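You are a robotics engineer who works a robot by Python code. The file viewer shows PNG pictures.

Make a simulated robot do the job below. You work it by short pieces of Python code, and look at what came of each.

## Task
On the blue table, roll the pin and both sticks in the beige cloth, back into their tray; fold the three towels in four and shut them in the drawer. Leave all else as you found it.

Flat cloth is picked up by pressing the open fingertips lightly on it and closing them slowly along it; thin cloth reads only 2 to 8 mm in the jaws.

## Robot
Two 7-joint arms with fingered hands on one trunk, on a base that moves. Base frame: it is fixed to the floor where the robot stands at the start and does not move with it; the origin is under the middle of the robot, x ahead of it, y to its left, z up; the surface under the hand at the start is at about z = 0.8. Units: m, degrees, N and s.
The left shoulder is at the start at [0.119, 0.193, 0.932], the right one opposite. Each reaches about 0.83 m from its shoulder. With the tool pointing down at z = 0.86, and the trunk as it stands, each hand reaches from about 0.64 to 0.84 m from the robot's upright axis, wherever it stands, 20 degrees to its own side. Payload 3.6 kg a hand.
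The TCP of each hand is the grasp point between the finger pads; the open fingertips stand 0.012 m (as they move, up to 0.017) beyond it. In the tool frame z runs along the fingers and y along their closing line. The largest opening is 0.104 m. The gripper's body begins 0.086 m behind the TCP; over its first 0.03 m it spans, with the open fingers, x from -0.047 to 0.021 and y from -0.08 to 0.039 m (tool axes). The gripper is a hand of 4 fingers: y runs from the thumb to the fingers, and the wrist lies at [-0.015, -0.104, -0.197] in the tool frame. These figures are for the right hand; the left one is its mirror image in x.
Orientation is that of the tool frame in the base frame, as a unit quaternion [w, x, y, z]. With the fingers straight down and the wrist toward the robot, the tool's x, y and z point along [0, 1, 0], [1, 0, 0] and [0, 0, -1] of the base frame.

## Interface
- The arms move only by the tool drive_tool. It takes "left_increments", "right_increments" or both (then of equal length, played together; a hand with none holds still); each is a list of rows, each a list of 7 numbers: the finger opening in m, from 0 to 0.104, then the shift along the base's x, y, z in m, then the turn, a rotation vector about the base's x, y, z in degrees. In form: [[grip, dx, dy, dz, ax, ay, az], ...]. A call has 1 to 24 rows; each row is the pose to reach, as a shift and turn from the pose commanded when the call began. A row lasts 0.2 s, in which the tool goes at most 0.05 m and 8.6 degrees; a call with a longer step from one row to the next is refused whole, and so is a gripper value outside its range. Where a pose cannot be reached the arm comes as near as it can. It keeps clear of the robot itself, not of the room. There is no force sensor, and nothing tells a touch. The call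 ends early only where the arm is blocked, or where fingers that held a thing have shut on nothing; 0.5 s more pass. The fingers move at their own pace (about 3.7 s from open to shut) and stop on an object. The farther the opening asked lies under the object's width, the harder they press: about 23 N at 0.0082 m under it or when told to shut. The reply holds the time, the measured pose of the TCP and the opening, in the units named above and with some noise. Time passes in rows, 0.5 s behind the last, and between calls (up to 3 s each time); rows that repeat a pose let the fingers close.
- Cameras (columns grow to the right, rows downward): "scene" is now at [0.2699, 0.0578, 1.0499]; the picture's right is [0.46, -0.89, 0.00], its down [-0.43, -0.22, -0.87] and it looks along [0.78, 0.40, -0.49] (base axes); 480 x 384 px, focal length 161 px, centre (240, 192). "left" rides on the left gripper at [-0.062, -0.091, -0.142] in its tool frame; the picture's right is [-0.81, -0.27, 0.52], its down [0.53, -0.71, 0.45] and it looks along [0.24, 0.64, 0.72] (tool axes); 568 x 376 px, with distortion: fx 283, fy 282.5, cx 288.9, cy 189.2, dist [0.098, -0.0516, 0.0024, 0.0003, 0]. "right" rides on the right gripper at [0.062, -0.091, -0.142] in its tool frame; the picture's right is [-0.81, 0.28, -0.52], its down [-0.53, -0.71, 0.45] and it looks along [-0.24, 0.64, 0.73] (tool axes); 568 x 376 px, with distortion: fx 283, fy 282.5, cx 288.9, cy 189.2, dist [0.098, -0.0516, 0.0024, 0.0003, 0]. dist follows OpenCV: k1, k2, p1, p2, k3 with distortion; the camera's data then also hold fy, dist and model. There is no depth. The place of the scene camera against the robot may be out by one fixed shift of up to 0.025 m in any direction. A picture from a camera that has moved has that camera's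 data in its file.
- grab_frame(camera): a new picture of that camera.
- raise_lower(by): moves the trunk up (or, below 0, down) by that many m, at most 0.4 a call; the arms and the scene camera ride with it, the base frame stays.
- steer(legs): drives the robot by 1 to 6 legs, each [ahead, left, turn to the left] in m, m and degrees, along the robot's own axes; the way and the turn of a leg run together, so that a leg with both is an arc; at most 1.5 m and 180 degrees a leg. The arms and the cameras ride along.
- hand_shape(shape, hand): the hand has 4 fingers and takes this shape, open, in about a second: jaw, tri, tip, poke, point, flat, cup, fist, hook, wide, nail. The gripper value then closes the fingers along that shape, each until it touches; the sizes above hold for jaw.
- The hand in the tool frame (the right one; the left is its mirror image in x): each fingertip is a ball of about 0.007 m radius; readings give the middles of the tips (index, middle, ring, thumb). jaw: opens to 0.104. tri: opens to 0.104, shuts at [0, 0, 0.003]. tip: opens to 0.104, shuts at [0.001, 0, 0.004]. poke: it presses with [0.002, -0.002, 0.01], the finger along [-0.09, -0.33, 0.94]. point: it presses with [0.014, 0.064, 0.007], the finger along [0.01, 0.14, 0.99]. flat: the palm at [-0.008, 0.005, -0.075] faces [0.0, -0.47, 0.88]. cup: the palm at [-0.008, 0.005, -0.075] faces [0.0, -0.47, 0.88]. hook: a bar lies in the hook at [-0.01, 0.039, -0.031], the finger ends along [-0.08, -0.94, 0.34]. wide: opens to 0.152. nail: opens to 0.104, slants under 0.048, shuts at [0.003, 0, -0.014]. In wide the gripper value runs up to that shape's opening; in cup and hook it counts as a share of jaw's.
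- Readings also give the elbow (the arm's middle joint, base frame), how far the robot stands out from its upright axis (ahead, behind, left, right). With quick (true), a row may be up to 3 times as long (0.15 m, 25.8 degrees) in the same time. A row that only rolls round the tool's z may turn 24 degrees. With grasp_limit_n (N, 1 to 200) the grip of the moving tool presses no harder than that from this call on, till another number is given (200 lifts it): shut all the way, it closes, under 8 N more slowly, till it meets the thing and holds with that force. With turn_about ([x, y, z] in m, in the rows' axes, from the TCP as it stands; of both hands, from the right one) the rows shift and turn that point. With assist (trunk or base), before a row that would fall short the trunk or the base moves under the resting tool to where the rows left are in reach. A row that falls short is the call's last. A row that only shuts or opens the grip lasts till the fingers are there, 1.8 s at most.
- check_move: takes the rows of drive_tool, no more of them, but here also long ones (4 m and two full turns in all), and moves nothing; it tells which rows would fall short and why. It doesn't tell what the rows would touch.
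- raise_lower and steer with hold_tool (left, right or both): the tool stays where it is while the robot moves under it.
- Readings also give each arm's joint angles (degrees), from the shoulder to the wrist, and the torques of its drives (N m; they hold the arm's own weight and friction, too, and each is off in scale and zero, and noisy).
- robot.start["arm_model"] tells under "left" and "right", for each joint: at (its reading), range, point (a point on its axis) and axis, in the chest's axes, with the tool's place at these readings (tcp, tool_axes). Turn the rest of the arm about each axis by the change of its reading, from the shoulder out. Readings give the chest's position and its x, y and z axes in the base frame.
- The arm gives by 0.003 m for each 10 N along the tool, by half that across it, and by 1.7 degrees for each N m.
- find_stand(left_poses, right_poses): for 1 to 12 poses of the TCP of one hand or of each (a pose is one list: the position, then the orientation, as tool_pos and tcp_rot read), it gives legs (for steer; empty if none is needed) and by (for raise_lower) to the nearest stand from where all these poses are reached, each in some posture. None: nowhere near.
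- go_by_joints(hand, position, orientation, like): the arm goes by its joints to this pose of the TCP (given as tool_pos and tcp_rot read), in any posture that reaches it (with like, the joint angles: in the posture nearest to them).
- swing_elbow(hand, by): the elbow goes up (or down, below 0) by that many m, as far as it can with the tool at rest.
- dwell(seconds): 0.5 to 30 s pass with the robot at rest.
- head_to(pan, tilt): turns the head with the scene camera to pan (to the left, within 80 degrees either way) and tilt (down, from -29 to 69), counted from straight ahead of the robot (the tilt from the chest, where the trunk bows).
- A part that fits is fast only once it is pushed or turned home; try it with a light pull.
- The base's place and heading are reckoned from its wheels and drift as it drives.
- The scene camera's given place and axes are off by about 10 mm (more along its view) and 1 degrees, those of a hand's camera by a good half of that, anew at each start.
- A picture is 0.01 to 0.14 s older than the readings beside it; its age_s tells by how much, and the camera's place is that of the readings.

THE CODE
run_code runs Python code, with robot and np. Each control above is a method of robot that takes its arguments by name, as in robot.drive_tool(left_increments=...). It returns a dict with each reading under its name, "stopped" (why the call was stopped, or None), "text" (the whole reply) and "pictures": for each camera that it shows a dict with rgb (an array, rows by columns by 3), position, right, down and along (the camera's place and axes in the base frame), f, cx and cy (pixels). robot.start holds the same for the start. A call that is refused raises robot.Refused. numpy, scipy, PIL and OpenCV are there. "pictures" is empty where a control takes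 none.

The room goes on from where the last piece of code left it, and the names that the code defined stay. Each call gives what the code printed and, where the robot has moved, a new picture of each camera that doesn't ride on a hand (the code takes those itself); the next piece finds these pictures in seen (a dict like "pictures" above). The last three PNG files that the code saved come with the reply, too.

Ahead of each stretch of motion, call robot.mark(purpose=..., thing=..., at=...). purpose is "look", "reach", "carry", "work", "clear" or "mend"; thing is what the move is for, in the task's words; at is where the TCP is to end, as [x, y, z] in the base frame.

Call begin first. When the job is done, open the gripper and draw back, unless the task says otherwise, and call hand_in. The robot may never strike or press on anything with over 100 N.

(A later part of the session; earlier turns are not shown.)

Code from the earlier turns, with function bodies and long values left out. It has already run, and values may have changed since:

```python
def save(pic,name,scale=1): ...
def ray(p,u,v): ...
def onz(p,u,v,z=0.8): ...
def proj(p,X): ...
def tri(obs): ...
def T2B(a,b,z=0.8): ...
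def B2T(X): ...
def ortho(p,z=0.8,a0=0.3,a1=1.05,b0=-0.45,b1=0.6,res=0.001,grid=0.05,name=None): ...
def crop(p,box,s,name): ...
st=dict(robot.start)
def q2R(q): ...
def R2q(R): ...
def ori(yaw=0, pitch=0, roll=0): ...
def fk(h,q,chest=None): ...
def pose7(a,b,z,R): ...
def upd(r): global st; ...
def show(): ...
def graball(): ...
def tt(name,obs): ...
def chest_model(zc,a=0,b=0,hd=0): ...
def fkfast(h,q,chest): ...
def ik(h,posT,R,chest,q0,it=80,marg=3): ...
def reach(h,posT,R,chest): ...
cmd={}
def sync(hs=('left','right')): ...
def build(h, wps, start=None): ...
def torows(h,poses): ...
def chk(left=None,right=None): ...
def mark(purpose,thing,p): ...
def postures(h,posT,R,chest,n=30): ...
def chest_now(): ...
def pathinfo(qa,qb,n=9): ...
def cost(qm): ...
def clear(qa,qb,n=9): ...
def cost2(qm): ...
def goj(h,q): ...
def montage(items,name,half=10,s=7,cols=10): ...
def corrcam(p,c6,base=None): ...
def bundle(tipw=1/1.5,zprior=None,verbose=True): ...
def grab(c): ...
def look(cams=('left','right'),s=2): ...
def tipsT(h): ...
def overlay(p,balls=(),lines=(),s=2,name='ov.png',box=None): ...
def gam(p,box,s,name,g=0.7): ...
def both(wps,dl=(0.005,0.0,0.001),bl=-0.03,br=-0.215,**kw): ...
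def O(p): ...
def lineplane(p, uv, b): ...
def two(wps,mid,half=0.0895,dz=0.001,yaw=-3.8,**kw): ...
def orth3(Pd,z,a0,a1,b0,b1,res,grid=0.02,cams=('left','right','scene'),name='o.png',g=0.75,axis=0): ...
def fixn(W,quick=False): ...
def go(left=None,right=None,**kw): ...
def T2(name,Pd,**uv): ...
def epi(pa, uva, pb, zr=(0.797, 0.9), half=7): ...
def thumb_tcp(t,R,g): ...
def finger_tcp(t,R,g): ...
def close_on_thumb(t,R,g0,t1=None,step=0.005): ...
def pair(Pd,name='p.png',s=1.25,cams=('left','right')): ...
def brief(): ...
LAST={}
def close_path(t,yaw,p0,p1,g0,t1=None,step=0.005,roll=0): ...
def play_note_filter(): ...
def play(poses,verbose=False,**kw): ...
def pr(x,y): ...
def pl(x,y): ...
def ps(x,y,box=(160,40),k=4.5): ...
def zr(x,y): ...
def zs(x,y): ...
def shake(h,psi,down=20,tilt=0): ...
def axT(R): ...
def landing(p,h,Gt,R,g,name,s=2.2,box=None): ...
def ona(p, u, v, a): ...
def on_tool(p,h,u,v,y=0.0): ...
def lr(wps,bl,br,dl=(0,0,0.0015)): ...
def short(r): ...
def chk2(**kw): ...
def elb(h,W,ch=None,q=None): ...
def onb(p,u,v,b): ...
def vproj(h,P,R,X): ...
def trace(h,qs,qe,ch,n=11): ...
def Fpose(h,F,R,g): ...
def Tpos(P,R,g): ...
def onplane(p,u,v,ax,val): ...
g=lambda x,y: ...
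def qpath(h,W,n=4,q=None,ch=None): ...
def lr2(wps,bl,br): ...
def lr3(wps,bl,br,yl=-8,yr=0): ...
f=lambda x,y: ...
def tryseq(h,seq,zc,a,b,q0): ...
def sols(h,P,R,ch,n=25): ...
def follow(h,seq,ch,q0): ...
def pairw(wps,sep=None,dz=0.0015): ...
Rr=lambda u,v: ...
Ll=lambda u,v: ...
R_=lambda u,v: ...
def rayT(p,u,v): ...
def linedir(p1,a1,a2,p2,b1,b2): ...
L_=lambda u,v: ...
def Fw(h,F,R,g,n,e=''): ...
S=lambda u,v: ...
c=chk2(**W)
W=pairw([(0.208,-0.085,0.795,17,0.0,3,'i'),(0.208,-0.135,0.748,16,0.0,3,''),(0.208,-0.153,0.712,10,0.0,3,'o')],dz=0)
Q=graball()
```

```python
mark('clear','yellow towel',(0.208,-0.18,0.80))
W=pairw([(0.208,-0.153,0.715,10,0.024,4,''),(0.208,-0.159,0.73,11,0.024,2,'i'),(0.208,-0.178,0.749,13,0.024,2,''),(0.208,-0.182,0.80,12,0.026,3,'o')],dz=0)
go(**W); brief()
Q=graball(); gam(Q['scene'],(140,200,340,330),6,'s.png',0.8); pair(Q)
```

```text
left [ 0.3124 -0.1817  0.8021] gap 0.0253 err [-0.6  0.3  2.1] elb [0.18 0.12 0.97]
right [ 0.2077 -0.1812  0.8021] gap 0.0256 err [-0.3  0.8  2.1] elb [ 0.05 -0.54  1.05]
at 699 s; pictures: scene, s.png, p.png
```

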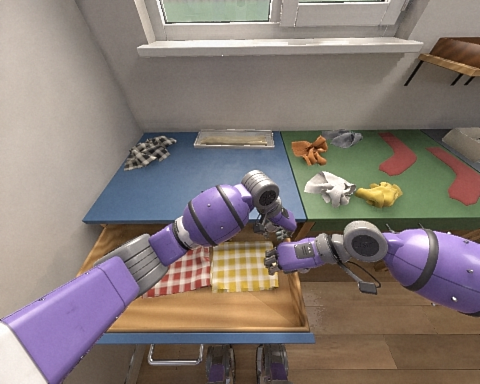

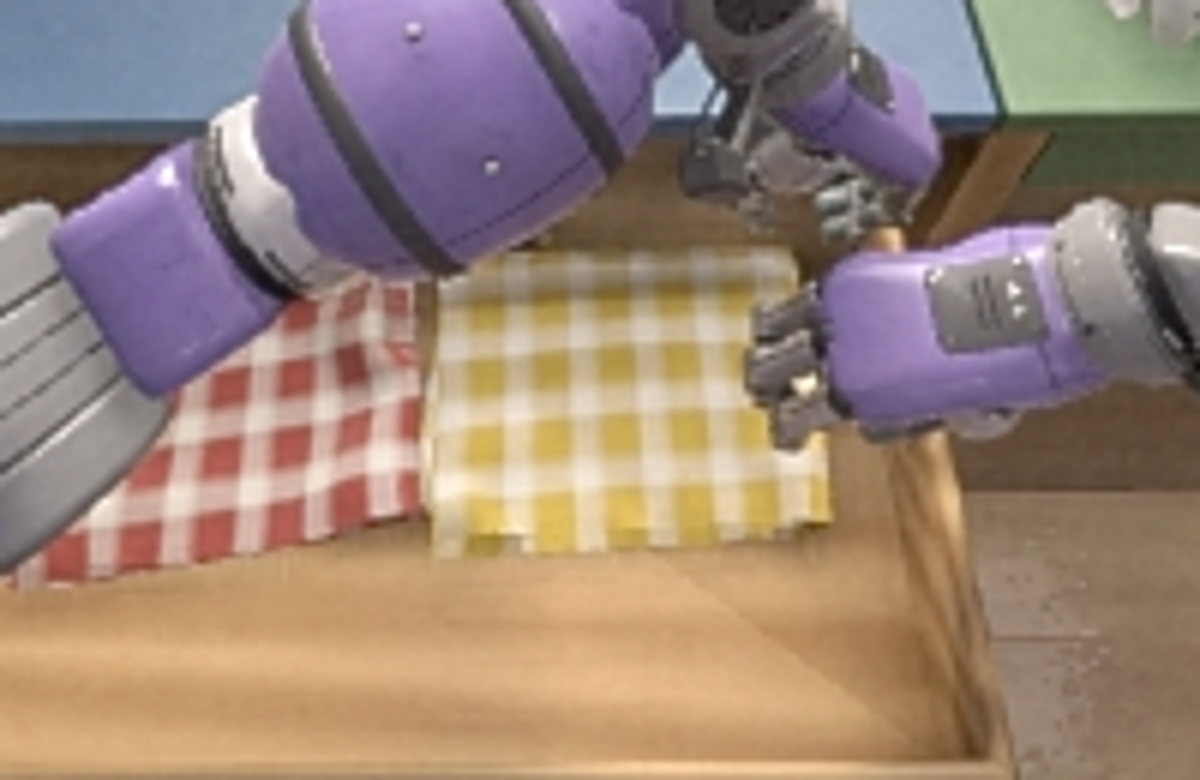

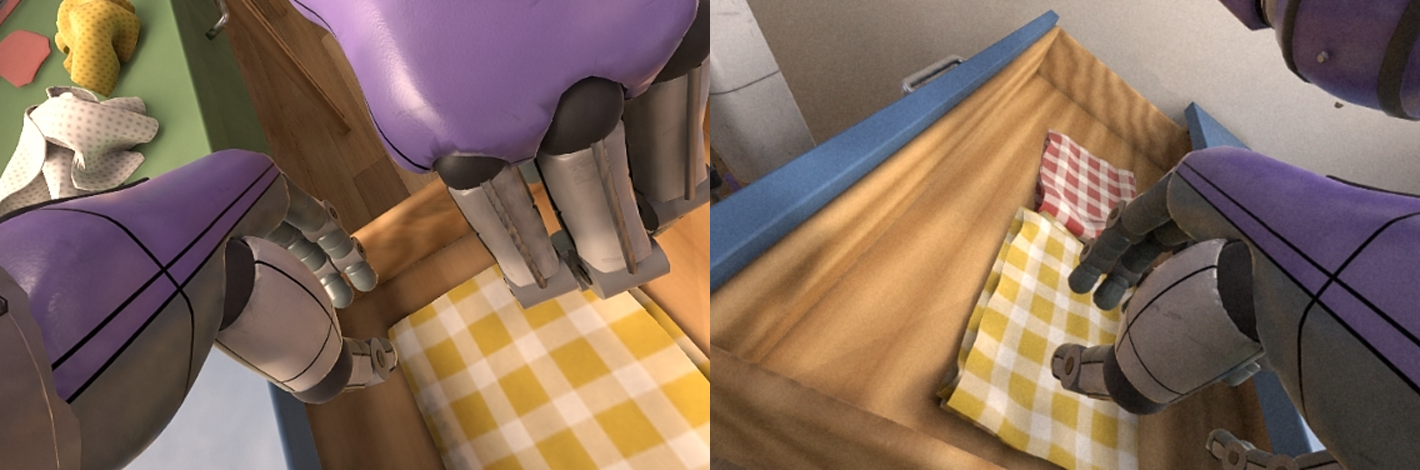

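```python
gam(Q['scene'],(110,120,200,185),14,'s.png',0.7)
ortho(Q['scene'],0.803,0.58,1.0,0.15,0.52,0.0005,0.05,'o.png')
for zc in (1.218,1.18,1.14):
    c_=chest_model(zc,-0.083,-0.092,0.6)
    for yaw,p in ((20,30),(30,30),(30,36),(25,40)):
        q,e,el=ik('left',(0.665,0.425,0.81),ori(yaw,p),c_,[55,30,0,50,40,-40,0]); o=fkfast('left',q,c_)
        print(zc,yaw,p,round(e,3),q.round(),'elb',el.round(2),'wrist',B2T(o[2][5]).round(2))
```

```text
1.218 20 30 0.042 [ 84.  25. -21.   8.  96.  -3. -64.] elb [0.21 0.24 1.06] wrist [0.45 0.35 0.95]
1.218 30 30 0.038 [ 84.  18.  44.  11. -87.  -2.  58.] elb [0.23 0.22 1.07] wrist [0.46 0.33 0.94]
1.218 30 36 0.04 [ 83.  23. -21.   7.  76.  10. -40.] elb [0.22 0.22 1.06] wrist [0.45 0.33 0.93]
1.218 25 40 0.056 [ 85.  23. -62.   5.  74.  15.  -0.] elb [0.22 0.22 1.06] wrist [0.46 0.32 0.93]
1.18 20 30 0.017 [ 87.  27. -18.  11.  74.  -6. -45.] elb [0.23 0.24 1.05] wrist [0.47 0.36 0.93]
1.18 30 30 0.013 [ 88.  21.  23.  11. -43.  -6.  34.] elb [0.24 0.22 1.05] wrist [0.48 0.34 0.93]
1.18 30 36 0.012 [ 88.  17.  64.  11. -52.   5.   1.] elb [0.24 0.22 1.04] wrist [0.47 0.33 0.91]
1.18 25 40 0.013 [ 86.  27. -48.   9.  74.  11. -14.] elb [0.23 0.23 1.03] wrist [0.46 0.35 0.9 ]
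1.14 20 30 0.0 [ 84.  30. -10.  28.  33. -17.  -8.] elb [0.23 0.25 0.99] wrist [0.48 0.37 0.93]
1.14 30 30 0.0 [ 82.  24.   1.  32.  -8. -21.  25.] elb [0.23 0.23 0.97] wrist [0.49 0.34 0.93]
1.14 30 36 0.0 [ 78.  21.  10.  36. -19. -15.  27.] elb [0.22 0.22 0.96] wrist [0.48 0.34 0.91]
1.14 25 40 0.0 [76. 24.  6. 35.  0. -7. 12.] elb [0.21 0.23 0.95] wrist [0.47 0.35 0.89]
at 699 s; pictures: s.png, o.png
```

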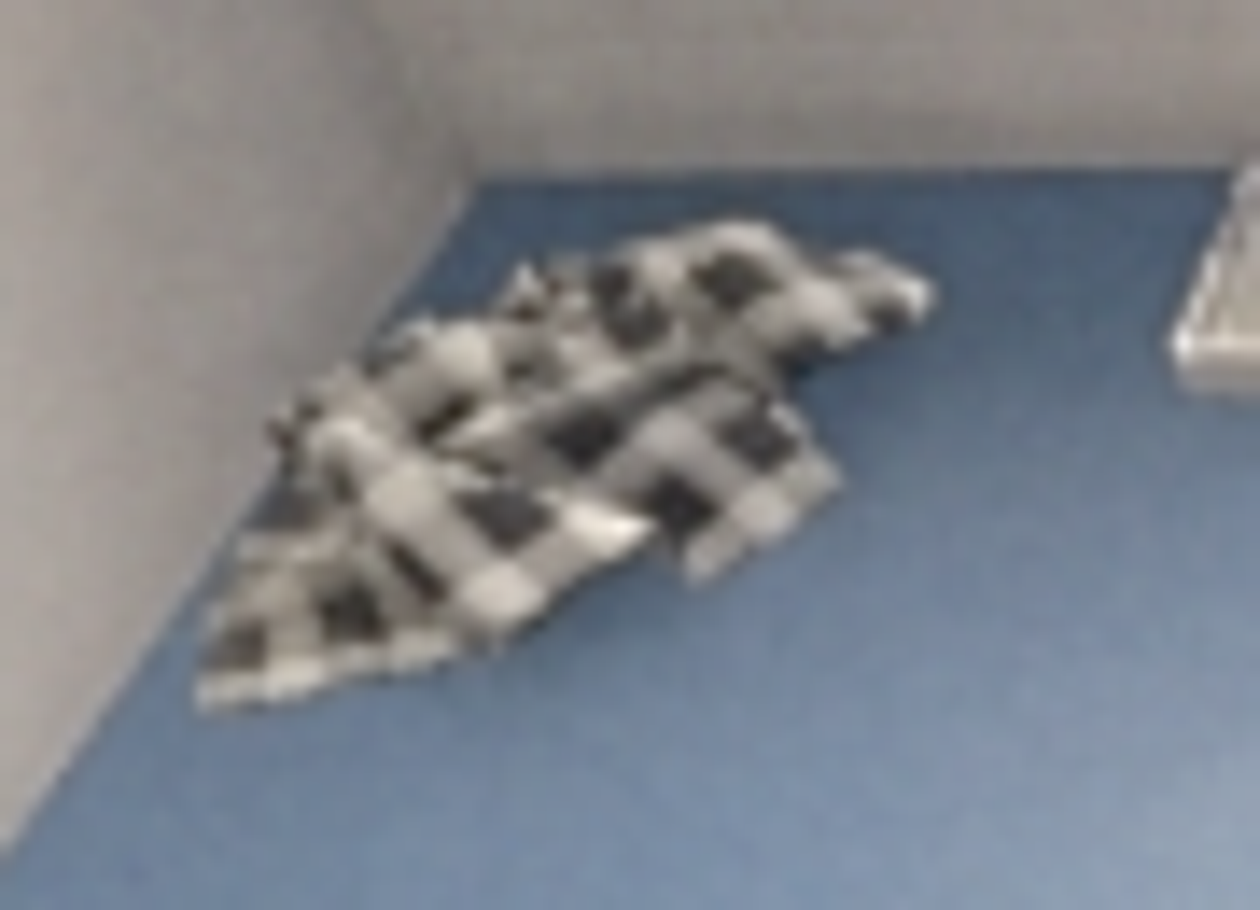

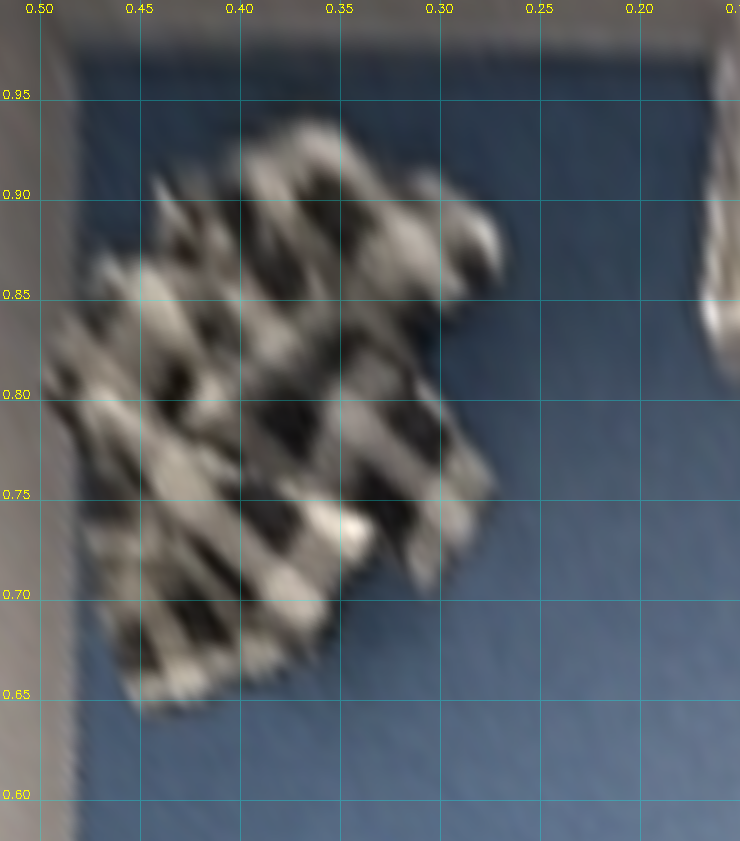

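```python
WL=[((0.325,-0.16,0.86),ori(-88,-8),0.02,2,'i'),((0.42,0.06,0.98),ori(-42,12),0.0,8,''),((0.50,0.29,1.04),ori(12,20),0.0,8,'o')]
WR=[((0.21,-0.19,0.85),ori(88,12),0.03,2,'i'),((0.30,-0.23,0.95),ori(62,14),0.045,8,''),((0.41,-0.22,1.02),ori(35,18),0.055,8,'o')]
qpath('left',WL,1); qpath('right',WR,1); c=chk2(left=WL,right=WR); print(c)
if c.startswith('every'):
    mark('reach','black towel',(0.50,0.29,0.955))
    go(left=WL,right=WR); upd(robot.raise_lower(by=-0.085)); sync(['left','right']); cmd['left'][2]=0.0; cmd['right'][2]=0.055; show()
    Q=graball(); gam(Q['left'],(150,0,568,376),2.6,'l.png',0.6); gam(Q['right'],(0,0,400,260),2.6,'r.png',0.6)
    ortho(Q['scene'],0.695,0.05,0.42,-0.3,0.45,0.0007,0.05,'o.png')
```

```text
[ 0.325 -0.16   0.86 ] 0.0 [ 65.  12. -54. 100.  55. -85. -25.] [0.19 0.15 0.98]
[0.42 0.06 0.98] 0.0 [ 53.  42. -19. 118.  60. -73.  -3.] [0.11 0.3  1.01]
[0.5  0.29 1.04] 0.0 [ 52.  48.  -5. 109.  30. -75.  27.] [0.1  0.33 1.04]
[ 0.21 -0.19  0.85] 0.0 [ 45.  67. -54. 129.  88. -43. -48.] [ 0.05 -0.56  1.08]
[ 0.3  -0.23  0.95] 0.0 [ 52.  75. -43. 133.  83. -39. -16.] [ 0.04 -0.58  1.13]
[ 0.41 -0.22  1.02] 0.0 [ 65.  59. -39. 128.  54. -57.  25.] [ 0.11 -0.54  1.09]
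every row is in reach
left pos [0.4998 0.2897 0.9582] ypr [11.7 20.   0.1] gap 0.0 elbow [0.1069 0.3286 0.938 ] q [55.7, 45.9, 0.5, 112.8, 30.0, -77.9, 24.7]
right pos [ 0.4095 -0.2188  0.938 ] ypr [34.8 17.9 -0.1] gap 0.0528 elbow [ 0.1213 -0.5277  0.975 ] q [63.5, 54.7, -28.0, 132.6, 52.8, -64.8, 22.3]
robot [-0.0828 -0.0924] 0.6 chest [-0.0232 -0.0896  1.1335] bow 31.3 travel [-0.355, 0.181] out [0.62, 0.27, 0.49, 0.52] head [0.0, 50.0] t 704.4 stopped None
at 704 s; pictures: scene, l.png, r.png, o.png
```

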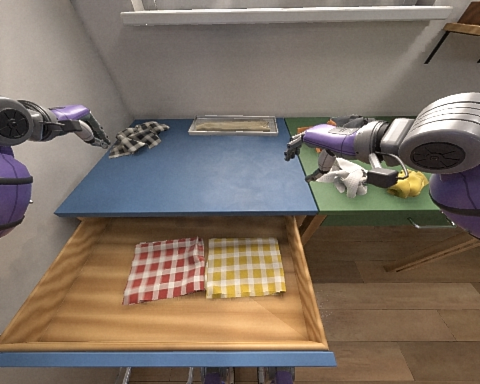

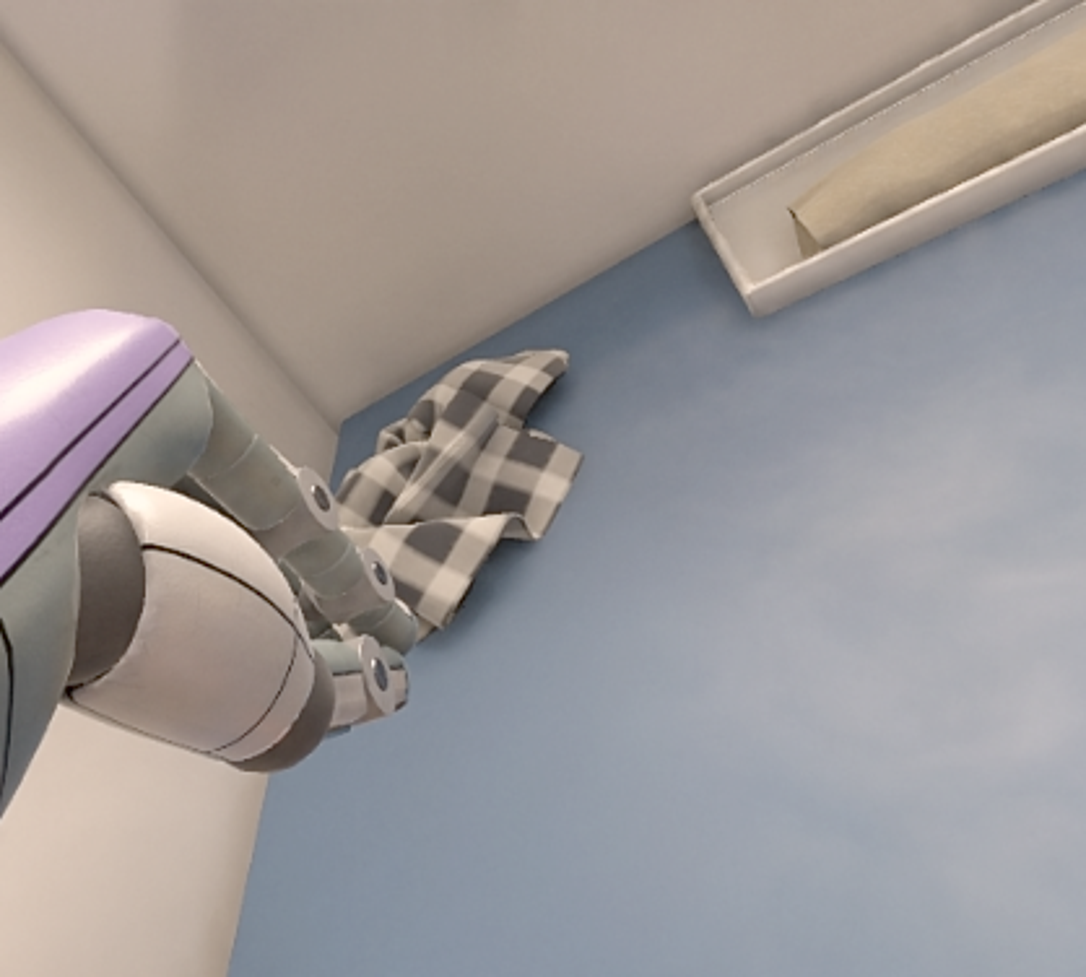

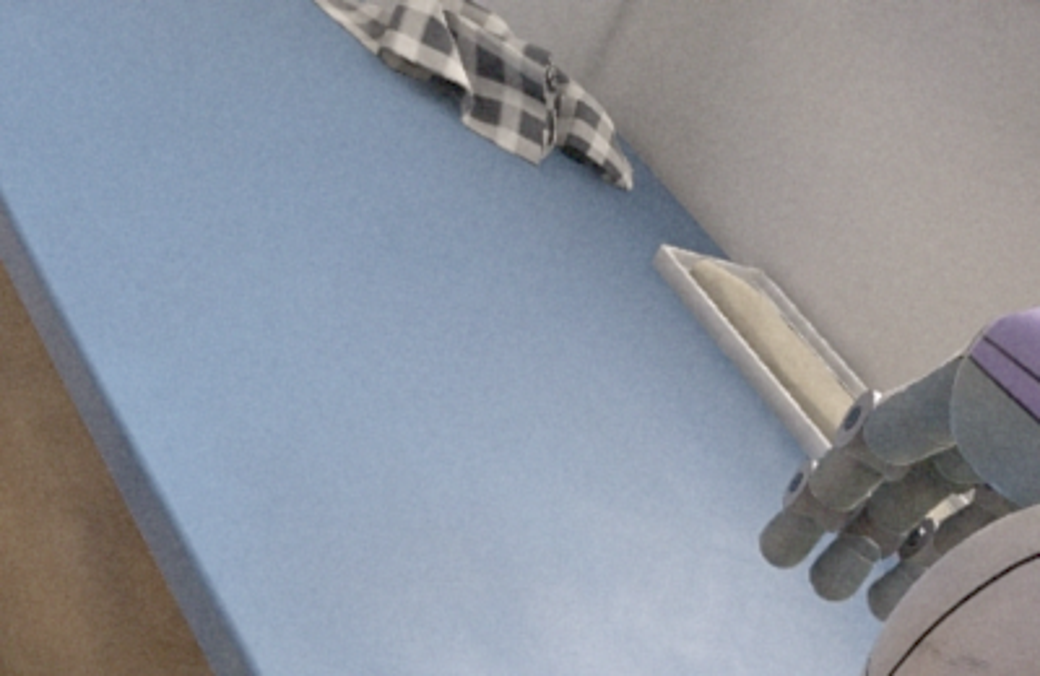

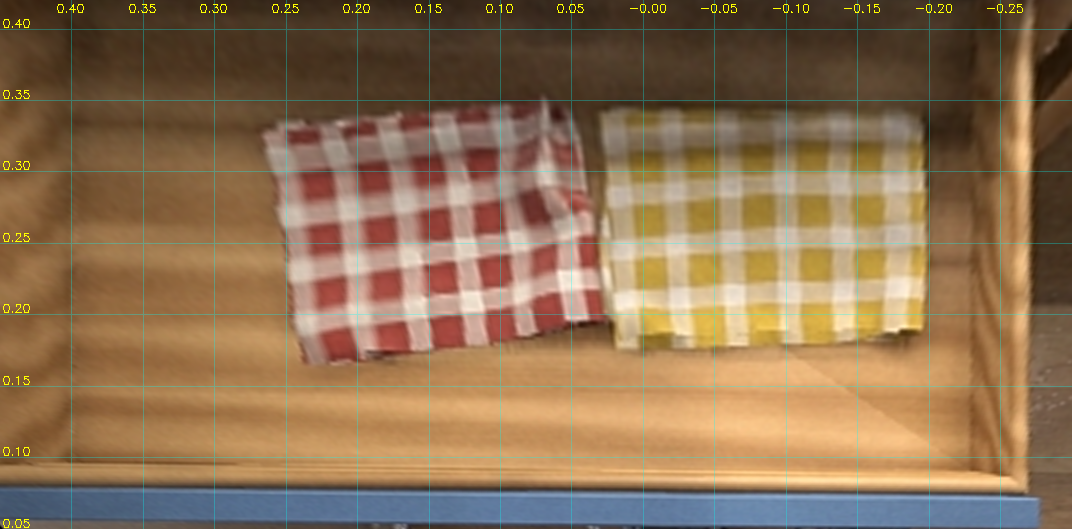

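```python
def Tw(h,T,R,g,n,e=''): return (np.array(T)-axT(R).T@np.array([0,-(g/2+0.0075),0.0035]),R,g,n,e)
WL=[Tw('left',(0.61,0.385,0.875),ori(27,28),0.018,5,'i'),Tw('left',(0.668,0.42,0.828),ori(31,30),0.018,3,''),Tw('left',(0.674,0.424,0.8075),ori(31,30),0.018,3,'o')]
WR=[((0.39,-0.25,0.935),ori(32,22),0.055,5,'i'),((0.37,-0.28,0.93),ori(28,26),0.055,3,'o'),(None,None,0.055,3,'')]
qpath('left',WL,1); c=chk2(left=WL,right=WR); print(c)
if c.startswith('every'):
    mark('reach','black towel corner',WL[-1][0])
    go(left=WL,right=WR); brief(); print(tipsT('left').round(4), st['left_joint angles'],st['left_joint torques'])
    Q=graball(); gam(Q['left'],(150,60,500,376),3,'l.png',0.6); gam(Q['scene'],(70,100,200,190),9,'s.png',0.7)
```

```text
[0.622 0.391 0.886] 0.0 [ 69.  34.  -6.  72.   7. -49.  27.] [0.17 0.28 0.94]
[0.679 0.426 0.839] 0.0 [ 87.  27.  -9.  32.  -6. -26.  31.] [0.24 0.24 0.99]
[0.685 0.43  0.819] 0.003 [ 96.  24. -10.  11. -16. -13.  38.] [0.26 0.23 1.03]
left hand would fall short: row 11 (row 11: the arm is stretched; short by 0.004 m and 0.0 degrees; the last pose is in reach with the trunk moved by -0.15 m; with assist the robot looks for a place from which the rows are in reach)
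at 704 s; pictures: scene
```

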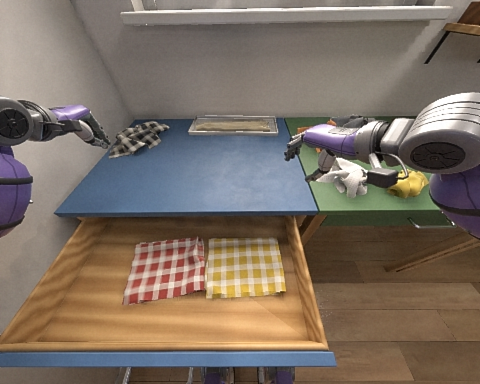

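```python
mark('reach','black towel corner',WL[-1][0])
upd(robot.raise_lower(by=-0.05)); sync(['left','right']); cmd['left'][2]=0.0; cmd['right'][2]=0.055; show()
WL=[Tw('left',(0.61,0.385,0.865),ori(27,28),0.018,5,'i'),Tw('left',(0.668,0.42,0.828),ori(31,30),0.018,3,''),Tw('left',(0.674,0.424,0.8075),ori(31,30),0.018,3,'o')]
WR=[((0.395,-0.25,0.895),ori(34,20),0.055,5,'i'),((0.38,-0.275,0.90),ori(32,22),0.055,3,'o'),(None,None,0.055,3,'')]
qpath('left',WL,1); c=chk2(left=WL,right=WR); print(c)
if c.startswith('every'):
    go(left=WL,right=WR); brief(); print(tipsT('left').round(4), st['left_joint angles'],st['left_joint torques'])
    Q=graball(); gam(Q['left'],(150,60,500,376),3,'l.png',0.6); gam(Q['scene'],(70,90,200,180),9,'s.png',0.7)
```

```text
left pos [0.4996 0.2898 0.9079] ypr [11.8 20.2  0.1] gap 0.0 elbow [0.1073 0.3295 0.887 ] q [56.3, 46.1, 2.0, 114.5, 30.1, -78.1, 25.0]
right pos [ 0.4096 -0.2193  0.8878] ypr [34.8 17.9 -0.1] gap 0.0528 elbow [ 0.1221 -0.5237  0.915 ] q [62.5, 53.1, -24.2, 134.1, 52.1, -66.7, 21.1]
robot [-0.0828 -0.0925] 0.6 chest [-0.0151 -0.0895  1.0867] bow 34.0 travel [-0.305, 0.231] out [0.62, 0.28, 0.49, 0.51] head [0.0, 50.0] t 705.6 stopped None
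[0.622 0.391 0.876] 0.0 [ 73.  37.  -6.  77.   9. -55.  26.] [0.18 0.29 0.9 ]
[0.679 0.426 0.839] 0.0 [ 87.  30. -10.  47.   0. -37.  28.] [0.23 0.26 0.93]
[0.685 0.43  0.819] 0.0 [ 89.  29. -10.  38.  -2. -31.  28.] [0.24 0.25 0.94]
every row is in reach
left [0.685  0.4299 0.8209] gap 0.0163 err [ 0.2 -0.6  2.1] elb [0.24 0.25 0.94]
right [ 0.3799 -0.2747  0.8996] gap 0.0528 err [-0.1  0.3 -0.4] elb [ 0.04 -0.57  0.97]
[[0.7013 0.4329 0.8251]
 [0.6927 0.447  0.8248]
 [0.683  0.4608 0.8297]
 [0.6752 0.4235 0.811 ]] [89.3, 28.5, -9.6, 38.3, -1.7, -31.1, 28.1] [12.85, 5.44, 2.18, 7.23, -0.02, 0.37, 0.04]
at 708 s; pictures: scene, l.png, s.png
```

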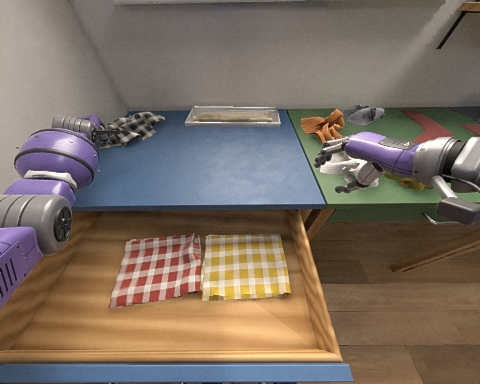

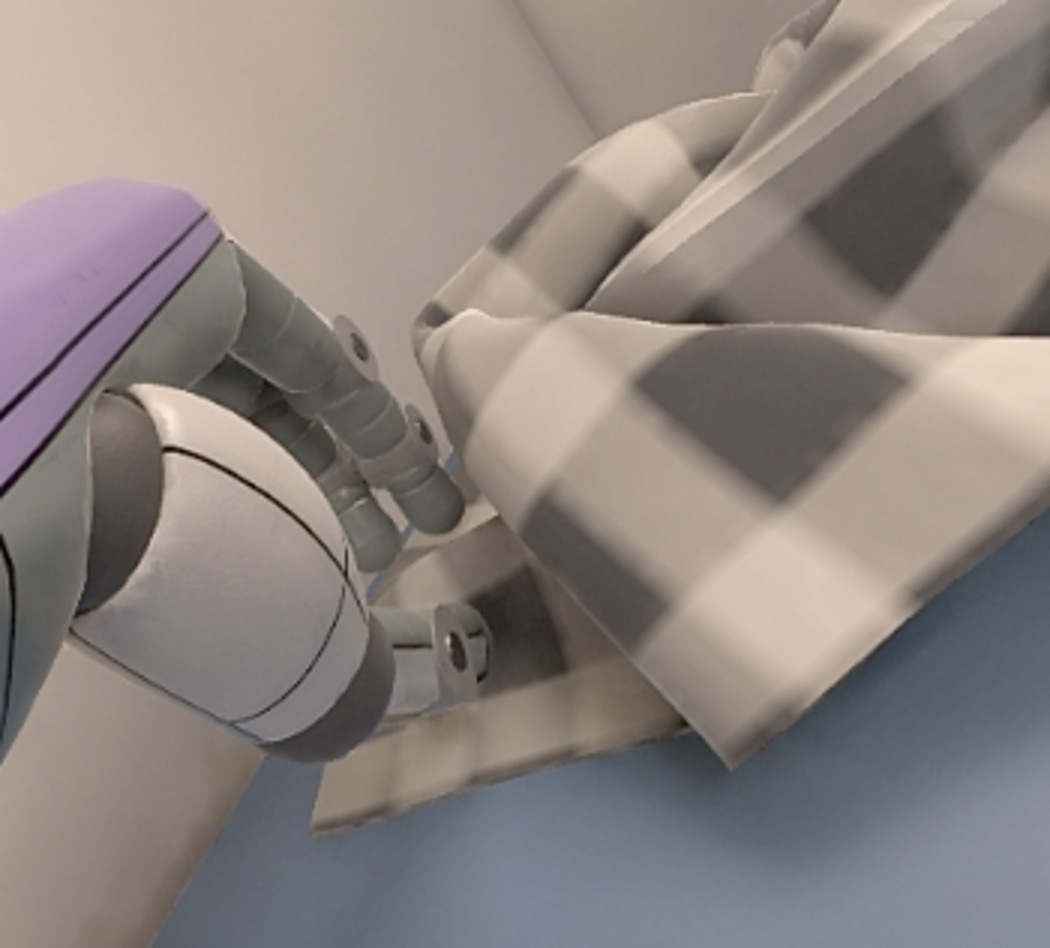

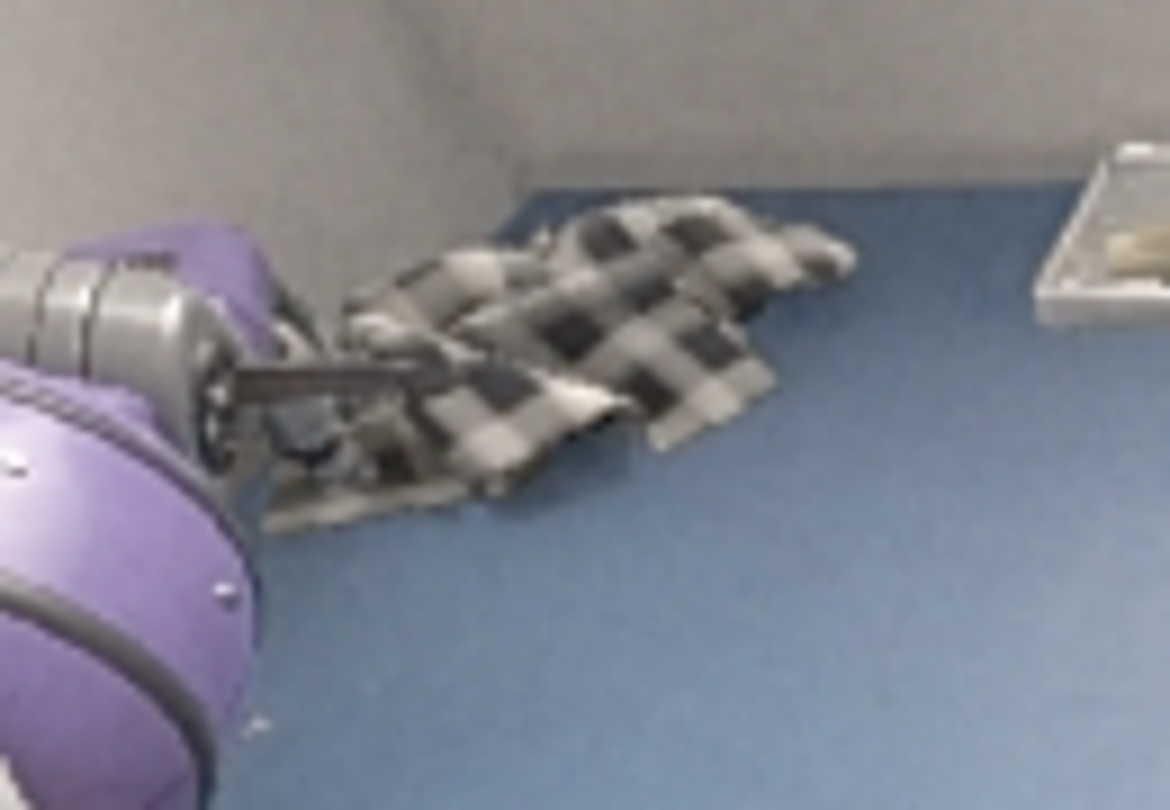

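```python
print(B2T(onz(Q['left'],150+312/3,60+833/3,0.802)).round(3))
mark('work','black towel corner',(0.55,0.39,0.817))
zt=0.8045
WL=[Tw('left',(0.672,0.424,zt),ori(31,30),0.018,1,''),Tw('left',(0.63,0.412,zt),ori(27,30),0.018,3,'i'),Tw('left',(0.53,0.37,zt),ori(18,30),0.018,5,'o')]
print(elb('left',WL))
go(left=WL); brief(); print(tipsT('left').round(4)[3])
Q=graball(); gam(Q['left'],(150,0,568,376),2.6,'l.png',0.6); gam(Q['scene'],(40,90,220,200),6.5,'s.png',0.7)
```

```text
[0.642 0.449 0.802]
[(0.0, 0.25, 38), (0.0, 0.28, 62), (0.0, 0.32, 95)]
left [0.5438 0.3745 0.8213] gap 0.0163 err [1.9 0.6 5.5] elb [0.08 0.32 0.87]
right [ 0.38   -0.2749  0.8994] gap 0.0528 err [ 0.   0.1 -0.6] elb [ 0.04 -0.57  0.97]
[0.5327 0.3698 0.8099]
at 711 s; pictures: scene, l.png, s.png
```

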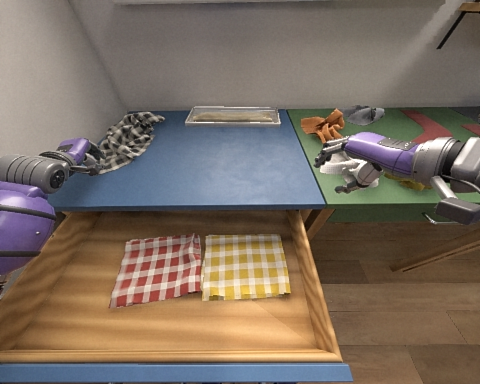

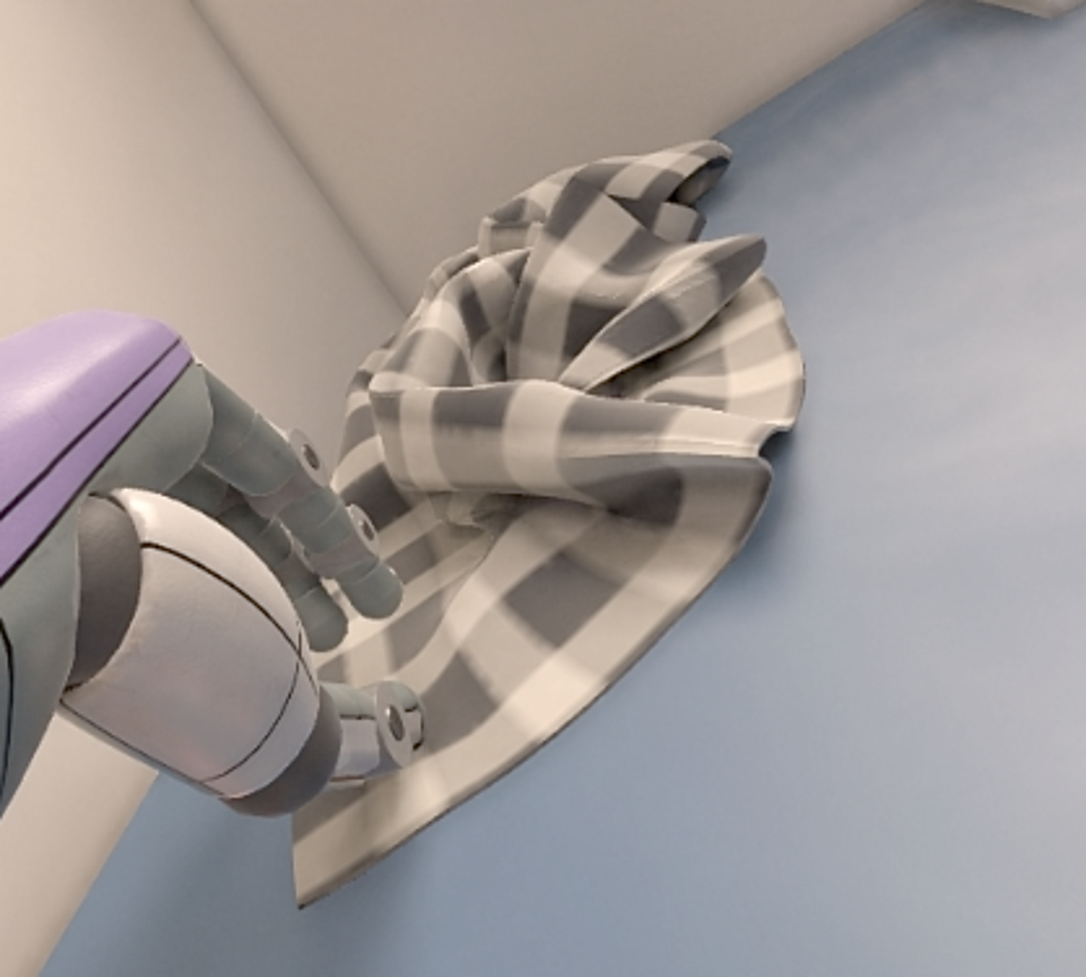

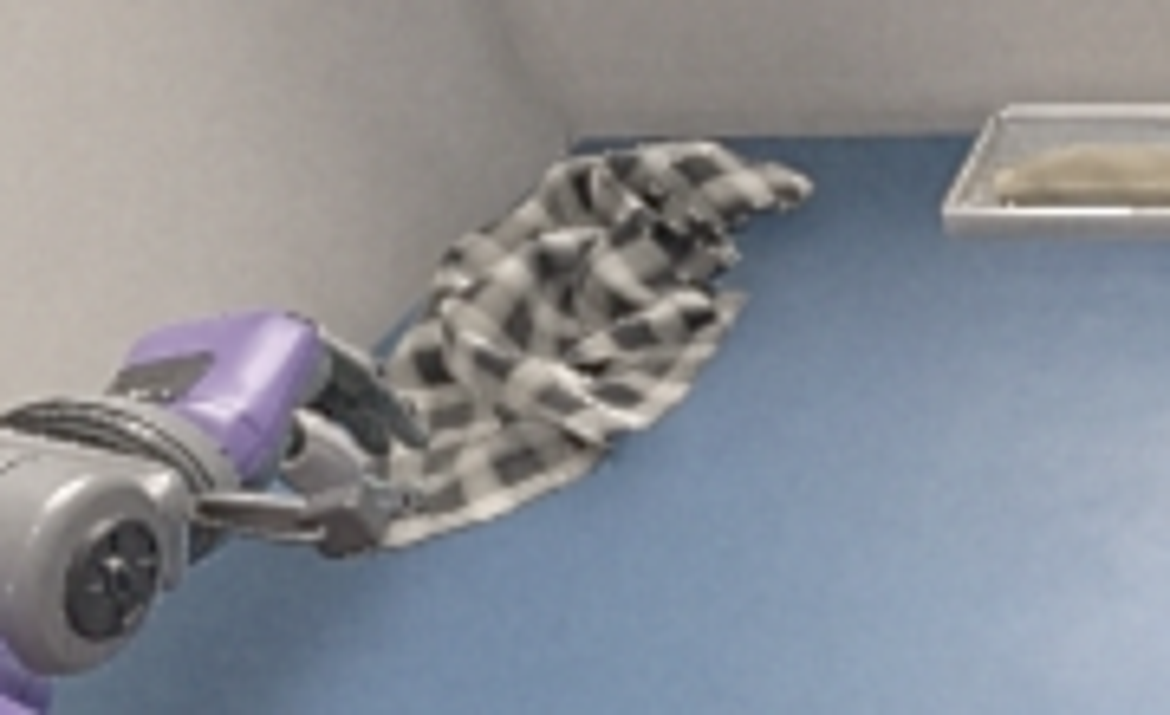

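```python
zt=0.8065
WL=[Tw('left',(0.485,0.29,zt),ori(2,30),0.018,4,'i'),Tw('left',(0.46,0.17,zt),ori(-15,30),0.018,4,''),Tw('left',(0.44,0.03,zt),ori(-30,30),0.018,4,''),Tw('left',(0.415,-0.07,zt),ori(-38,30),0.018,3,''),Tw('left',(0.386,-0.105,zt),ori(-38,30),0.018,3,'o')]
qpath('left',WL,1); c=chk2(left=WL); print(c)
if c.startswith('every'):
    mark('carry','black towel corner',WL[-1][0])
    go(left=WL); brief(); print(tipsT('left').round(4)[3])
    Q=graball(); pair(Q); gam(Q['scene'],(60,90,320,230),5,'s.png',0.7)
```

```text
[0.498 0.29  0.818] 0.0 [ 34.  51.   2. 110.  30. -41.  25.] [0.03 0.35 0.88]
[0.472 0.167 0.818] 0.0 [ 36.  51.  -7. 120.  34. -40.  20.] [0.03 0.34 0.88]
[0.451 0.024 0.818] 0.0 [ 47.  42. -24. 125.  31. -47.  16.] [0.08 0.3  0.85]
[ 0.425 -0.078  0.818] 0.0 [ 52.  30. -35. 127.  24. -53.  15.] [0.11 0.25 0.82]
[ 0.396 -0.113  0.818] 0.0 [ 49.  25. -38. 131.  16. -58.  17.] [0.1  0.22 0.8 ]
every row is in reach
NOTE ['stopped in row 15 (left hand): the arm was blocked; the commanded pose is now the measured one']
STOPPED stopped in row 15 (left hand): the arm was blocked; the commanded pose is now the measured one
left [ 0.444  -0.0121  0.8239] gap 0.0189 err [0. 0. 0.] elb [0.09 0.28 0.84]
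right [ 0.3802 -0.2748  0.8995] gap 0.0528 err [ 0.2  0.2 -0.5] elb [ 0.04 -0.57  0.97]
Traceback (most recent call last):
  File "code290", line 6, in <module>
    go(left=WL); brief(); print(tipsT('left').round(4)[3])
    ~~^^^^^^^^^
  File "code70", line 16, in go
    return play({h:build(h,W[h]) for h in W},**kw)
  File "code77", line 21, in play
    print('STOPPED',r['stopped']); sync(list(poses)); brief(); raise RuntimeError('stopped')
                                                               ^^^^^^^^^^^^^^^^^^^^^^^^^^^^^
RuntimeError: stopped
at 714 s; pictures: scene
```

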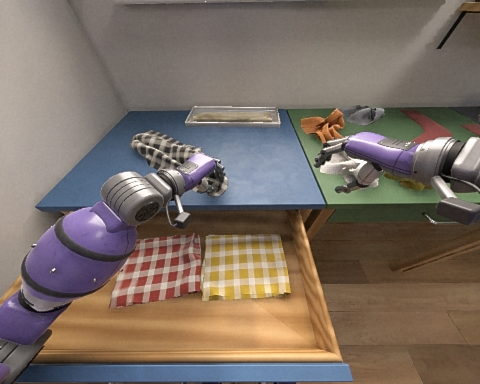

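```python
print(LAST['r']['text'][-700:]); show(); print(tipsT('left').round(4), st['left_joint torques'])
Q=graball(); pair(Q); gam(Q['scene'],(60,90,320,230),5,'s.png',0.7)
print(B2T(onz(Q['scene'],300,363,0.773)).round(3))
ortho(Q['scene'],0.81,0.35,0.8,-0.15,0.45,0.0006,0.05,'o.png');
```

```text
, [-0.0114, 0.0337, 0.0042], [-0.0272, 0.0353, -0.0003], [-0.0002, -0.0353, 0.0027]]
right_joint angles: [38.7, 69.6, -3.8, 140.1, 57.0, -50.3, 23.4]
right_joint torques: [6.67, 10.03, 4.87, 1.54, -0.19, 0.93, 0.09]
right_elbow: [0.281, -0.502, 0.968]
left joints allow a turn about the tool's z of: [280.0, -100.0]
trunk travel left (down, up): [-0.306, 0.23]
robot x, y, heading: [-0.0359, -0.1188, 25.6]
stands out: [0.57, 0.28, 0.44, 0.56]
chest position: [0.0241, -0.0878, 1.0872]
chest axes: [[0.7492, 0.356, -0.5585], [-0.4291, 0.9033, 0.0001], [0.5045, 0.2395, 0.8295]]
head pan, tilt: [0.0, 50.0]
stopped in row 15 (left hand): the arm was blocked; the commanded pose is now the measured one
left pos [ 0.444  -0.0121  0.8239] ypr [-32.7  30.1   0.7] gap 0.0189 elbow [0.0925 0.2812 0.835 ] q [49.3, 37.0, -27.3, 126.8, 28.6, -50.6, 15.4]
right pos [ 0.3802 -0.2748  0.8995] ypr [31.7 22.2  0.1] gap 0.0528 elbow [ 0.0425 -0.5737  0.968 ] q [38.7, 69.6, -3.8, 140.1, 57.0, -50.3, 23.4]
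robot [-0.0827 -0.0925] 0.6 chest [-0.0153 -0.0898  1.0872] bow 34.0 travel [-0.306, 0.23] out [0.57, 0.28, 0.44, 0.56] head [0.0, 50.0] t 714.0 stopped stopped in row 15 (left hand): the arm was blocked; the commanded pose is now the measured one
[[ 0.4538 -0.0254  0.8281]
 [ 0.4627 -0.0115  0.828 ]
 [ 0.4707  0.0032  0.8332]
 [ 0.4294 -0.006   0.8115]] [5.74, 5.5, 4.79, 5.28, 0.01, 0.24, -0.03]
[ 0.08  -0.17   0.773]
at 714 s; pictures: p.png, s.png, o.png
```

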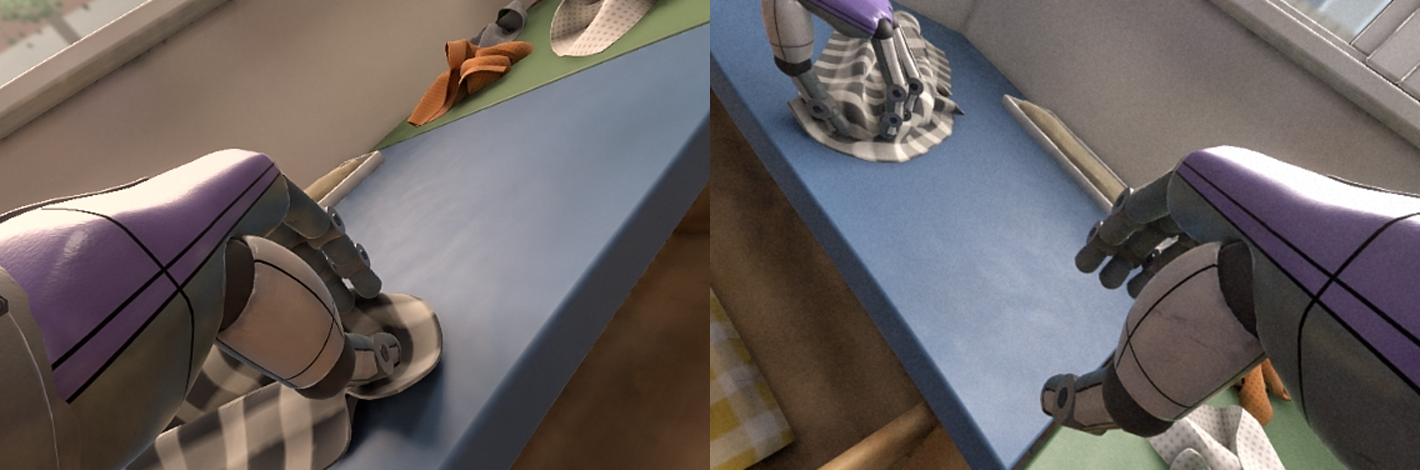

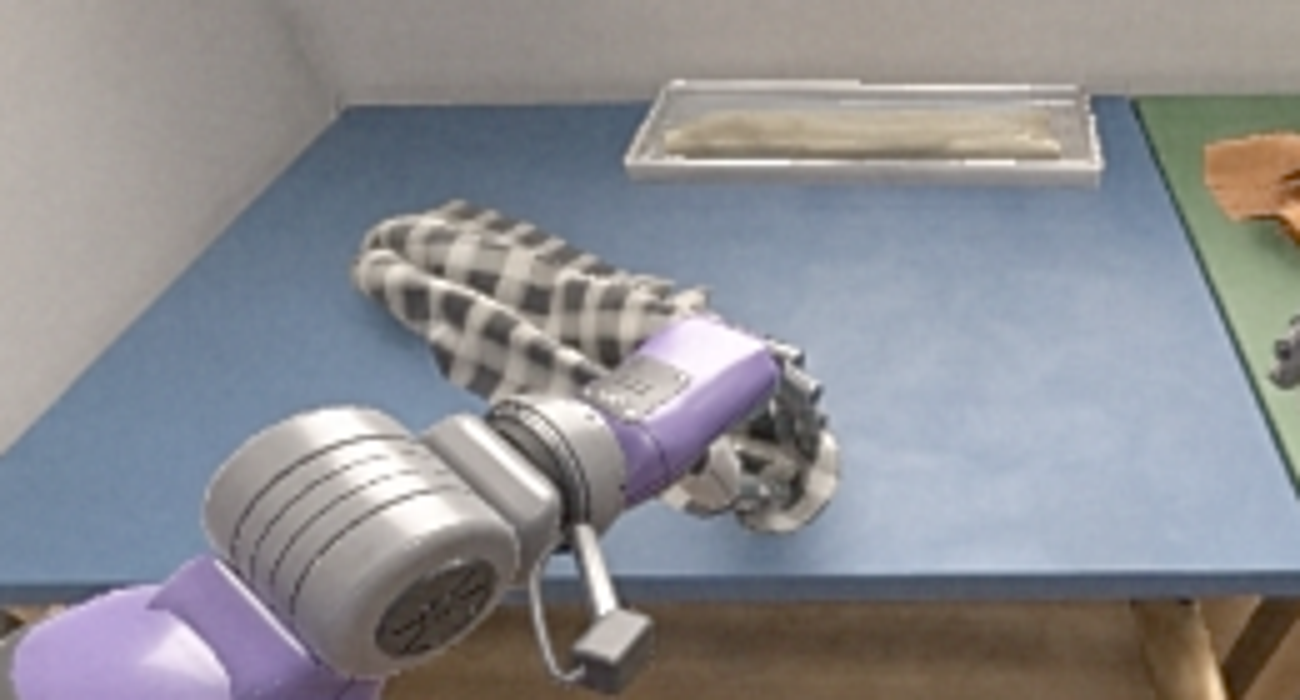

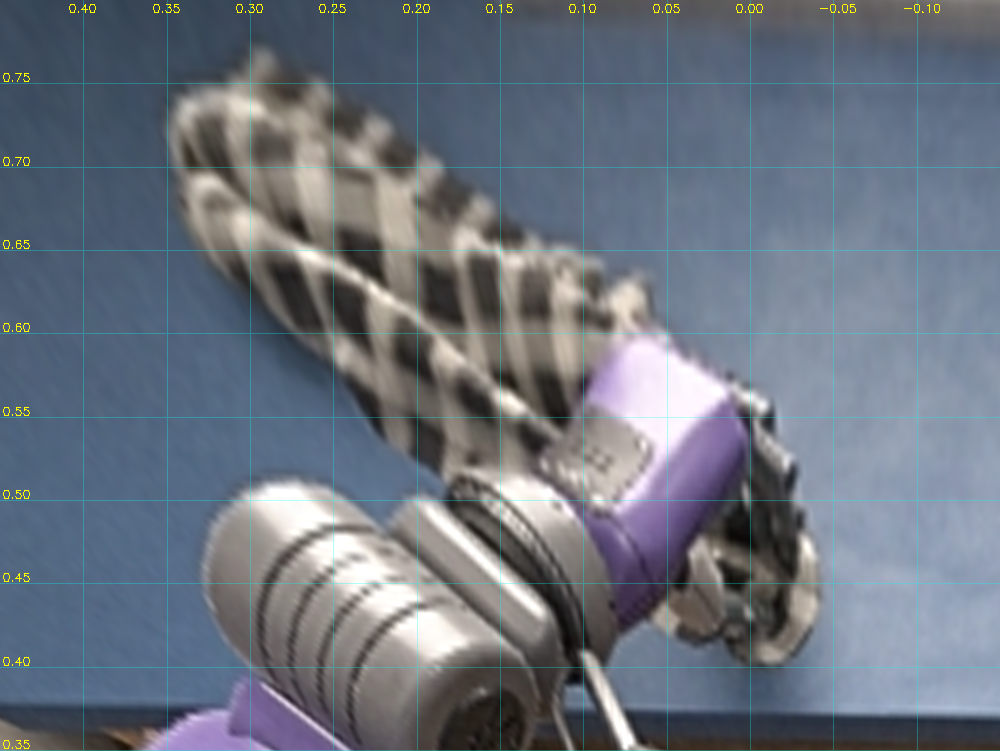

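```python
mark('mend','black towel corner',(0.444,-0.012,0.955))
upd(robot.raise_lower(by=0.135)); sync(['left','right']); cmd['left'][2]=0.018; cmd['right'][2]=0.055; show()
Q=graball(); pair(Q); gam(Q['scene'],(90,120,290,240),6.5,'s.png',0.7)
ortho(Q['scene'],0.81,0.35,0.8,-0.15,0.45,0.0006,0.05,'o.png');
```

```text
left pos [ 0.4424 -0.0124  0.9557] ypr [-32.7  30.1   0.7] gap 0.017 elbow [0.0824 0.2738 0.97  ] q [43.3, 35.5, -28.3, 121.7, 30.8, -49.4, 13.1]
right pos [ 0.3803 -0.2746  1.0333] ypr [31.8 22.1  0.2] gap 0.0528 elbow [ 0.0397 -0.5702  1.103 ] q [40.4, 68.9, -14.4, 135.0, 57.7, -49.8, 22.2]
robot [-0.0828 -0.0924] 0.6 chest [-0.0421 -0.0897  1.2181] bow 24.4 travel [-0.441, 0.095] out [0.57, 0.26, 0.44, 0.56] head [0.0, 50.0] t 716.3 stopped None
at 716 s; pictures: scene, p.png, s.png, o.png
```

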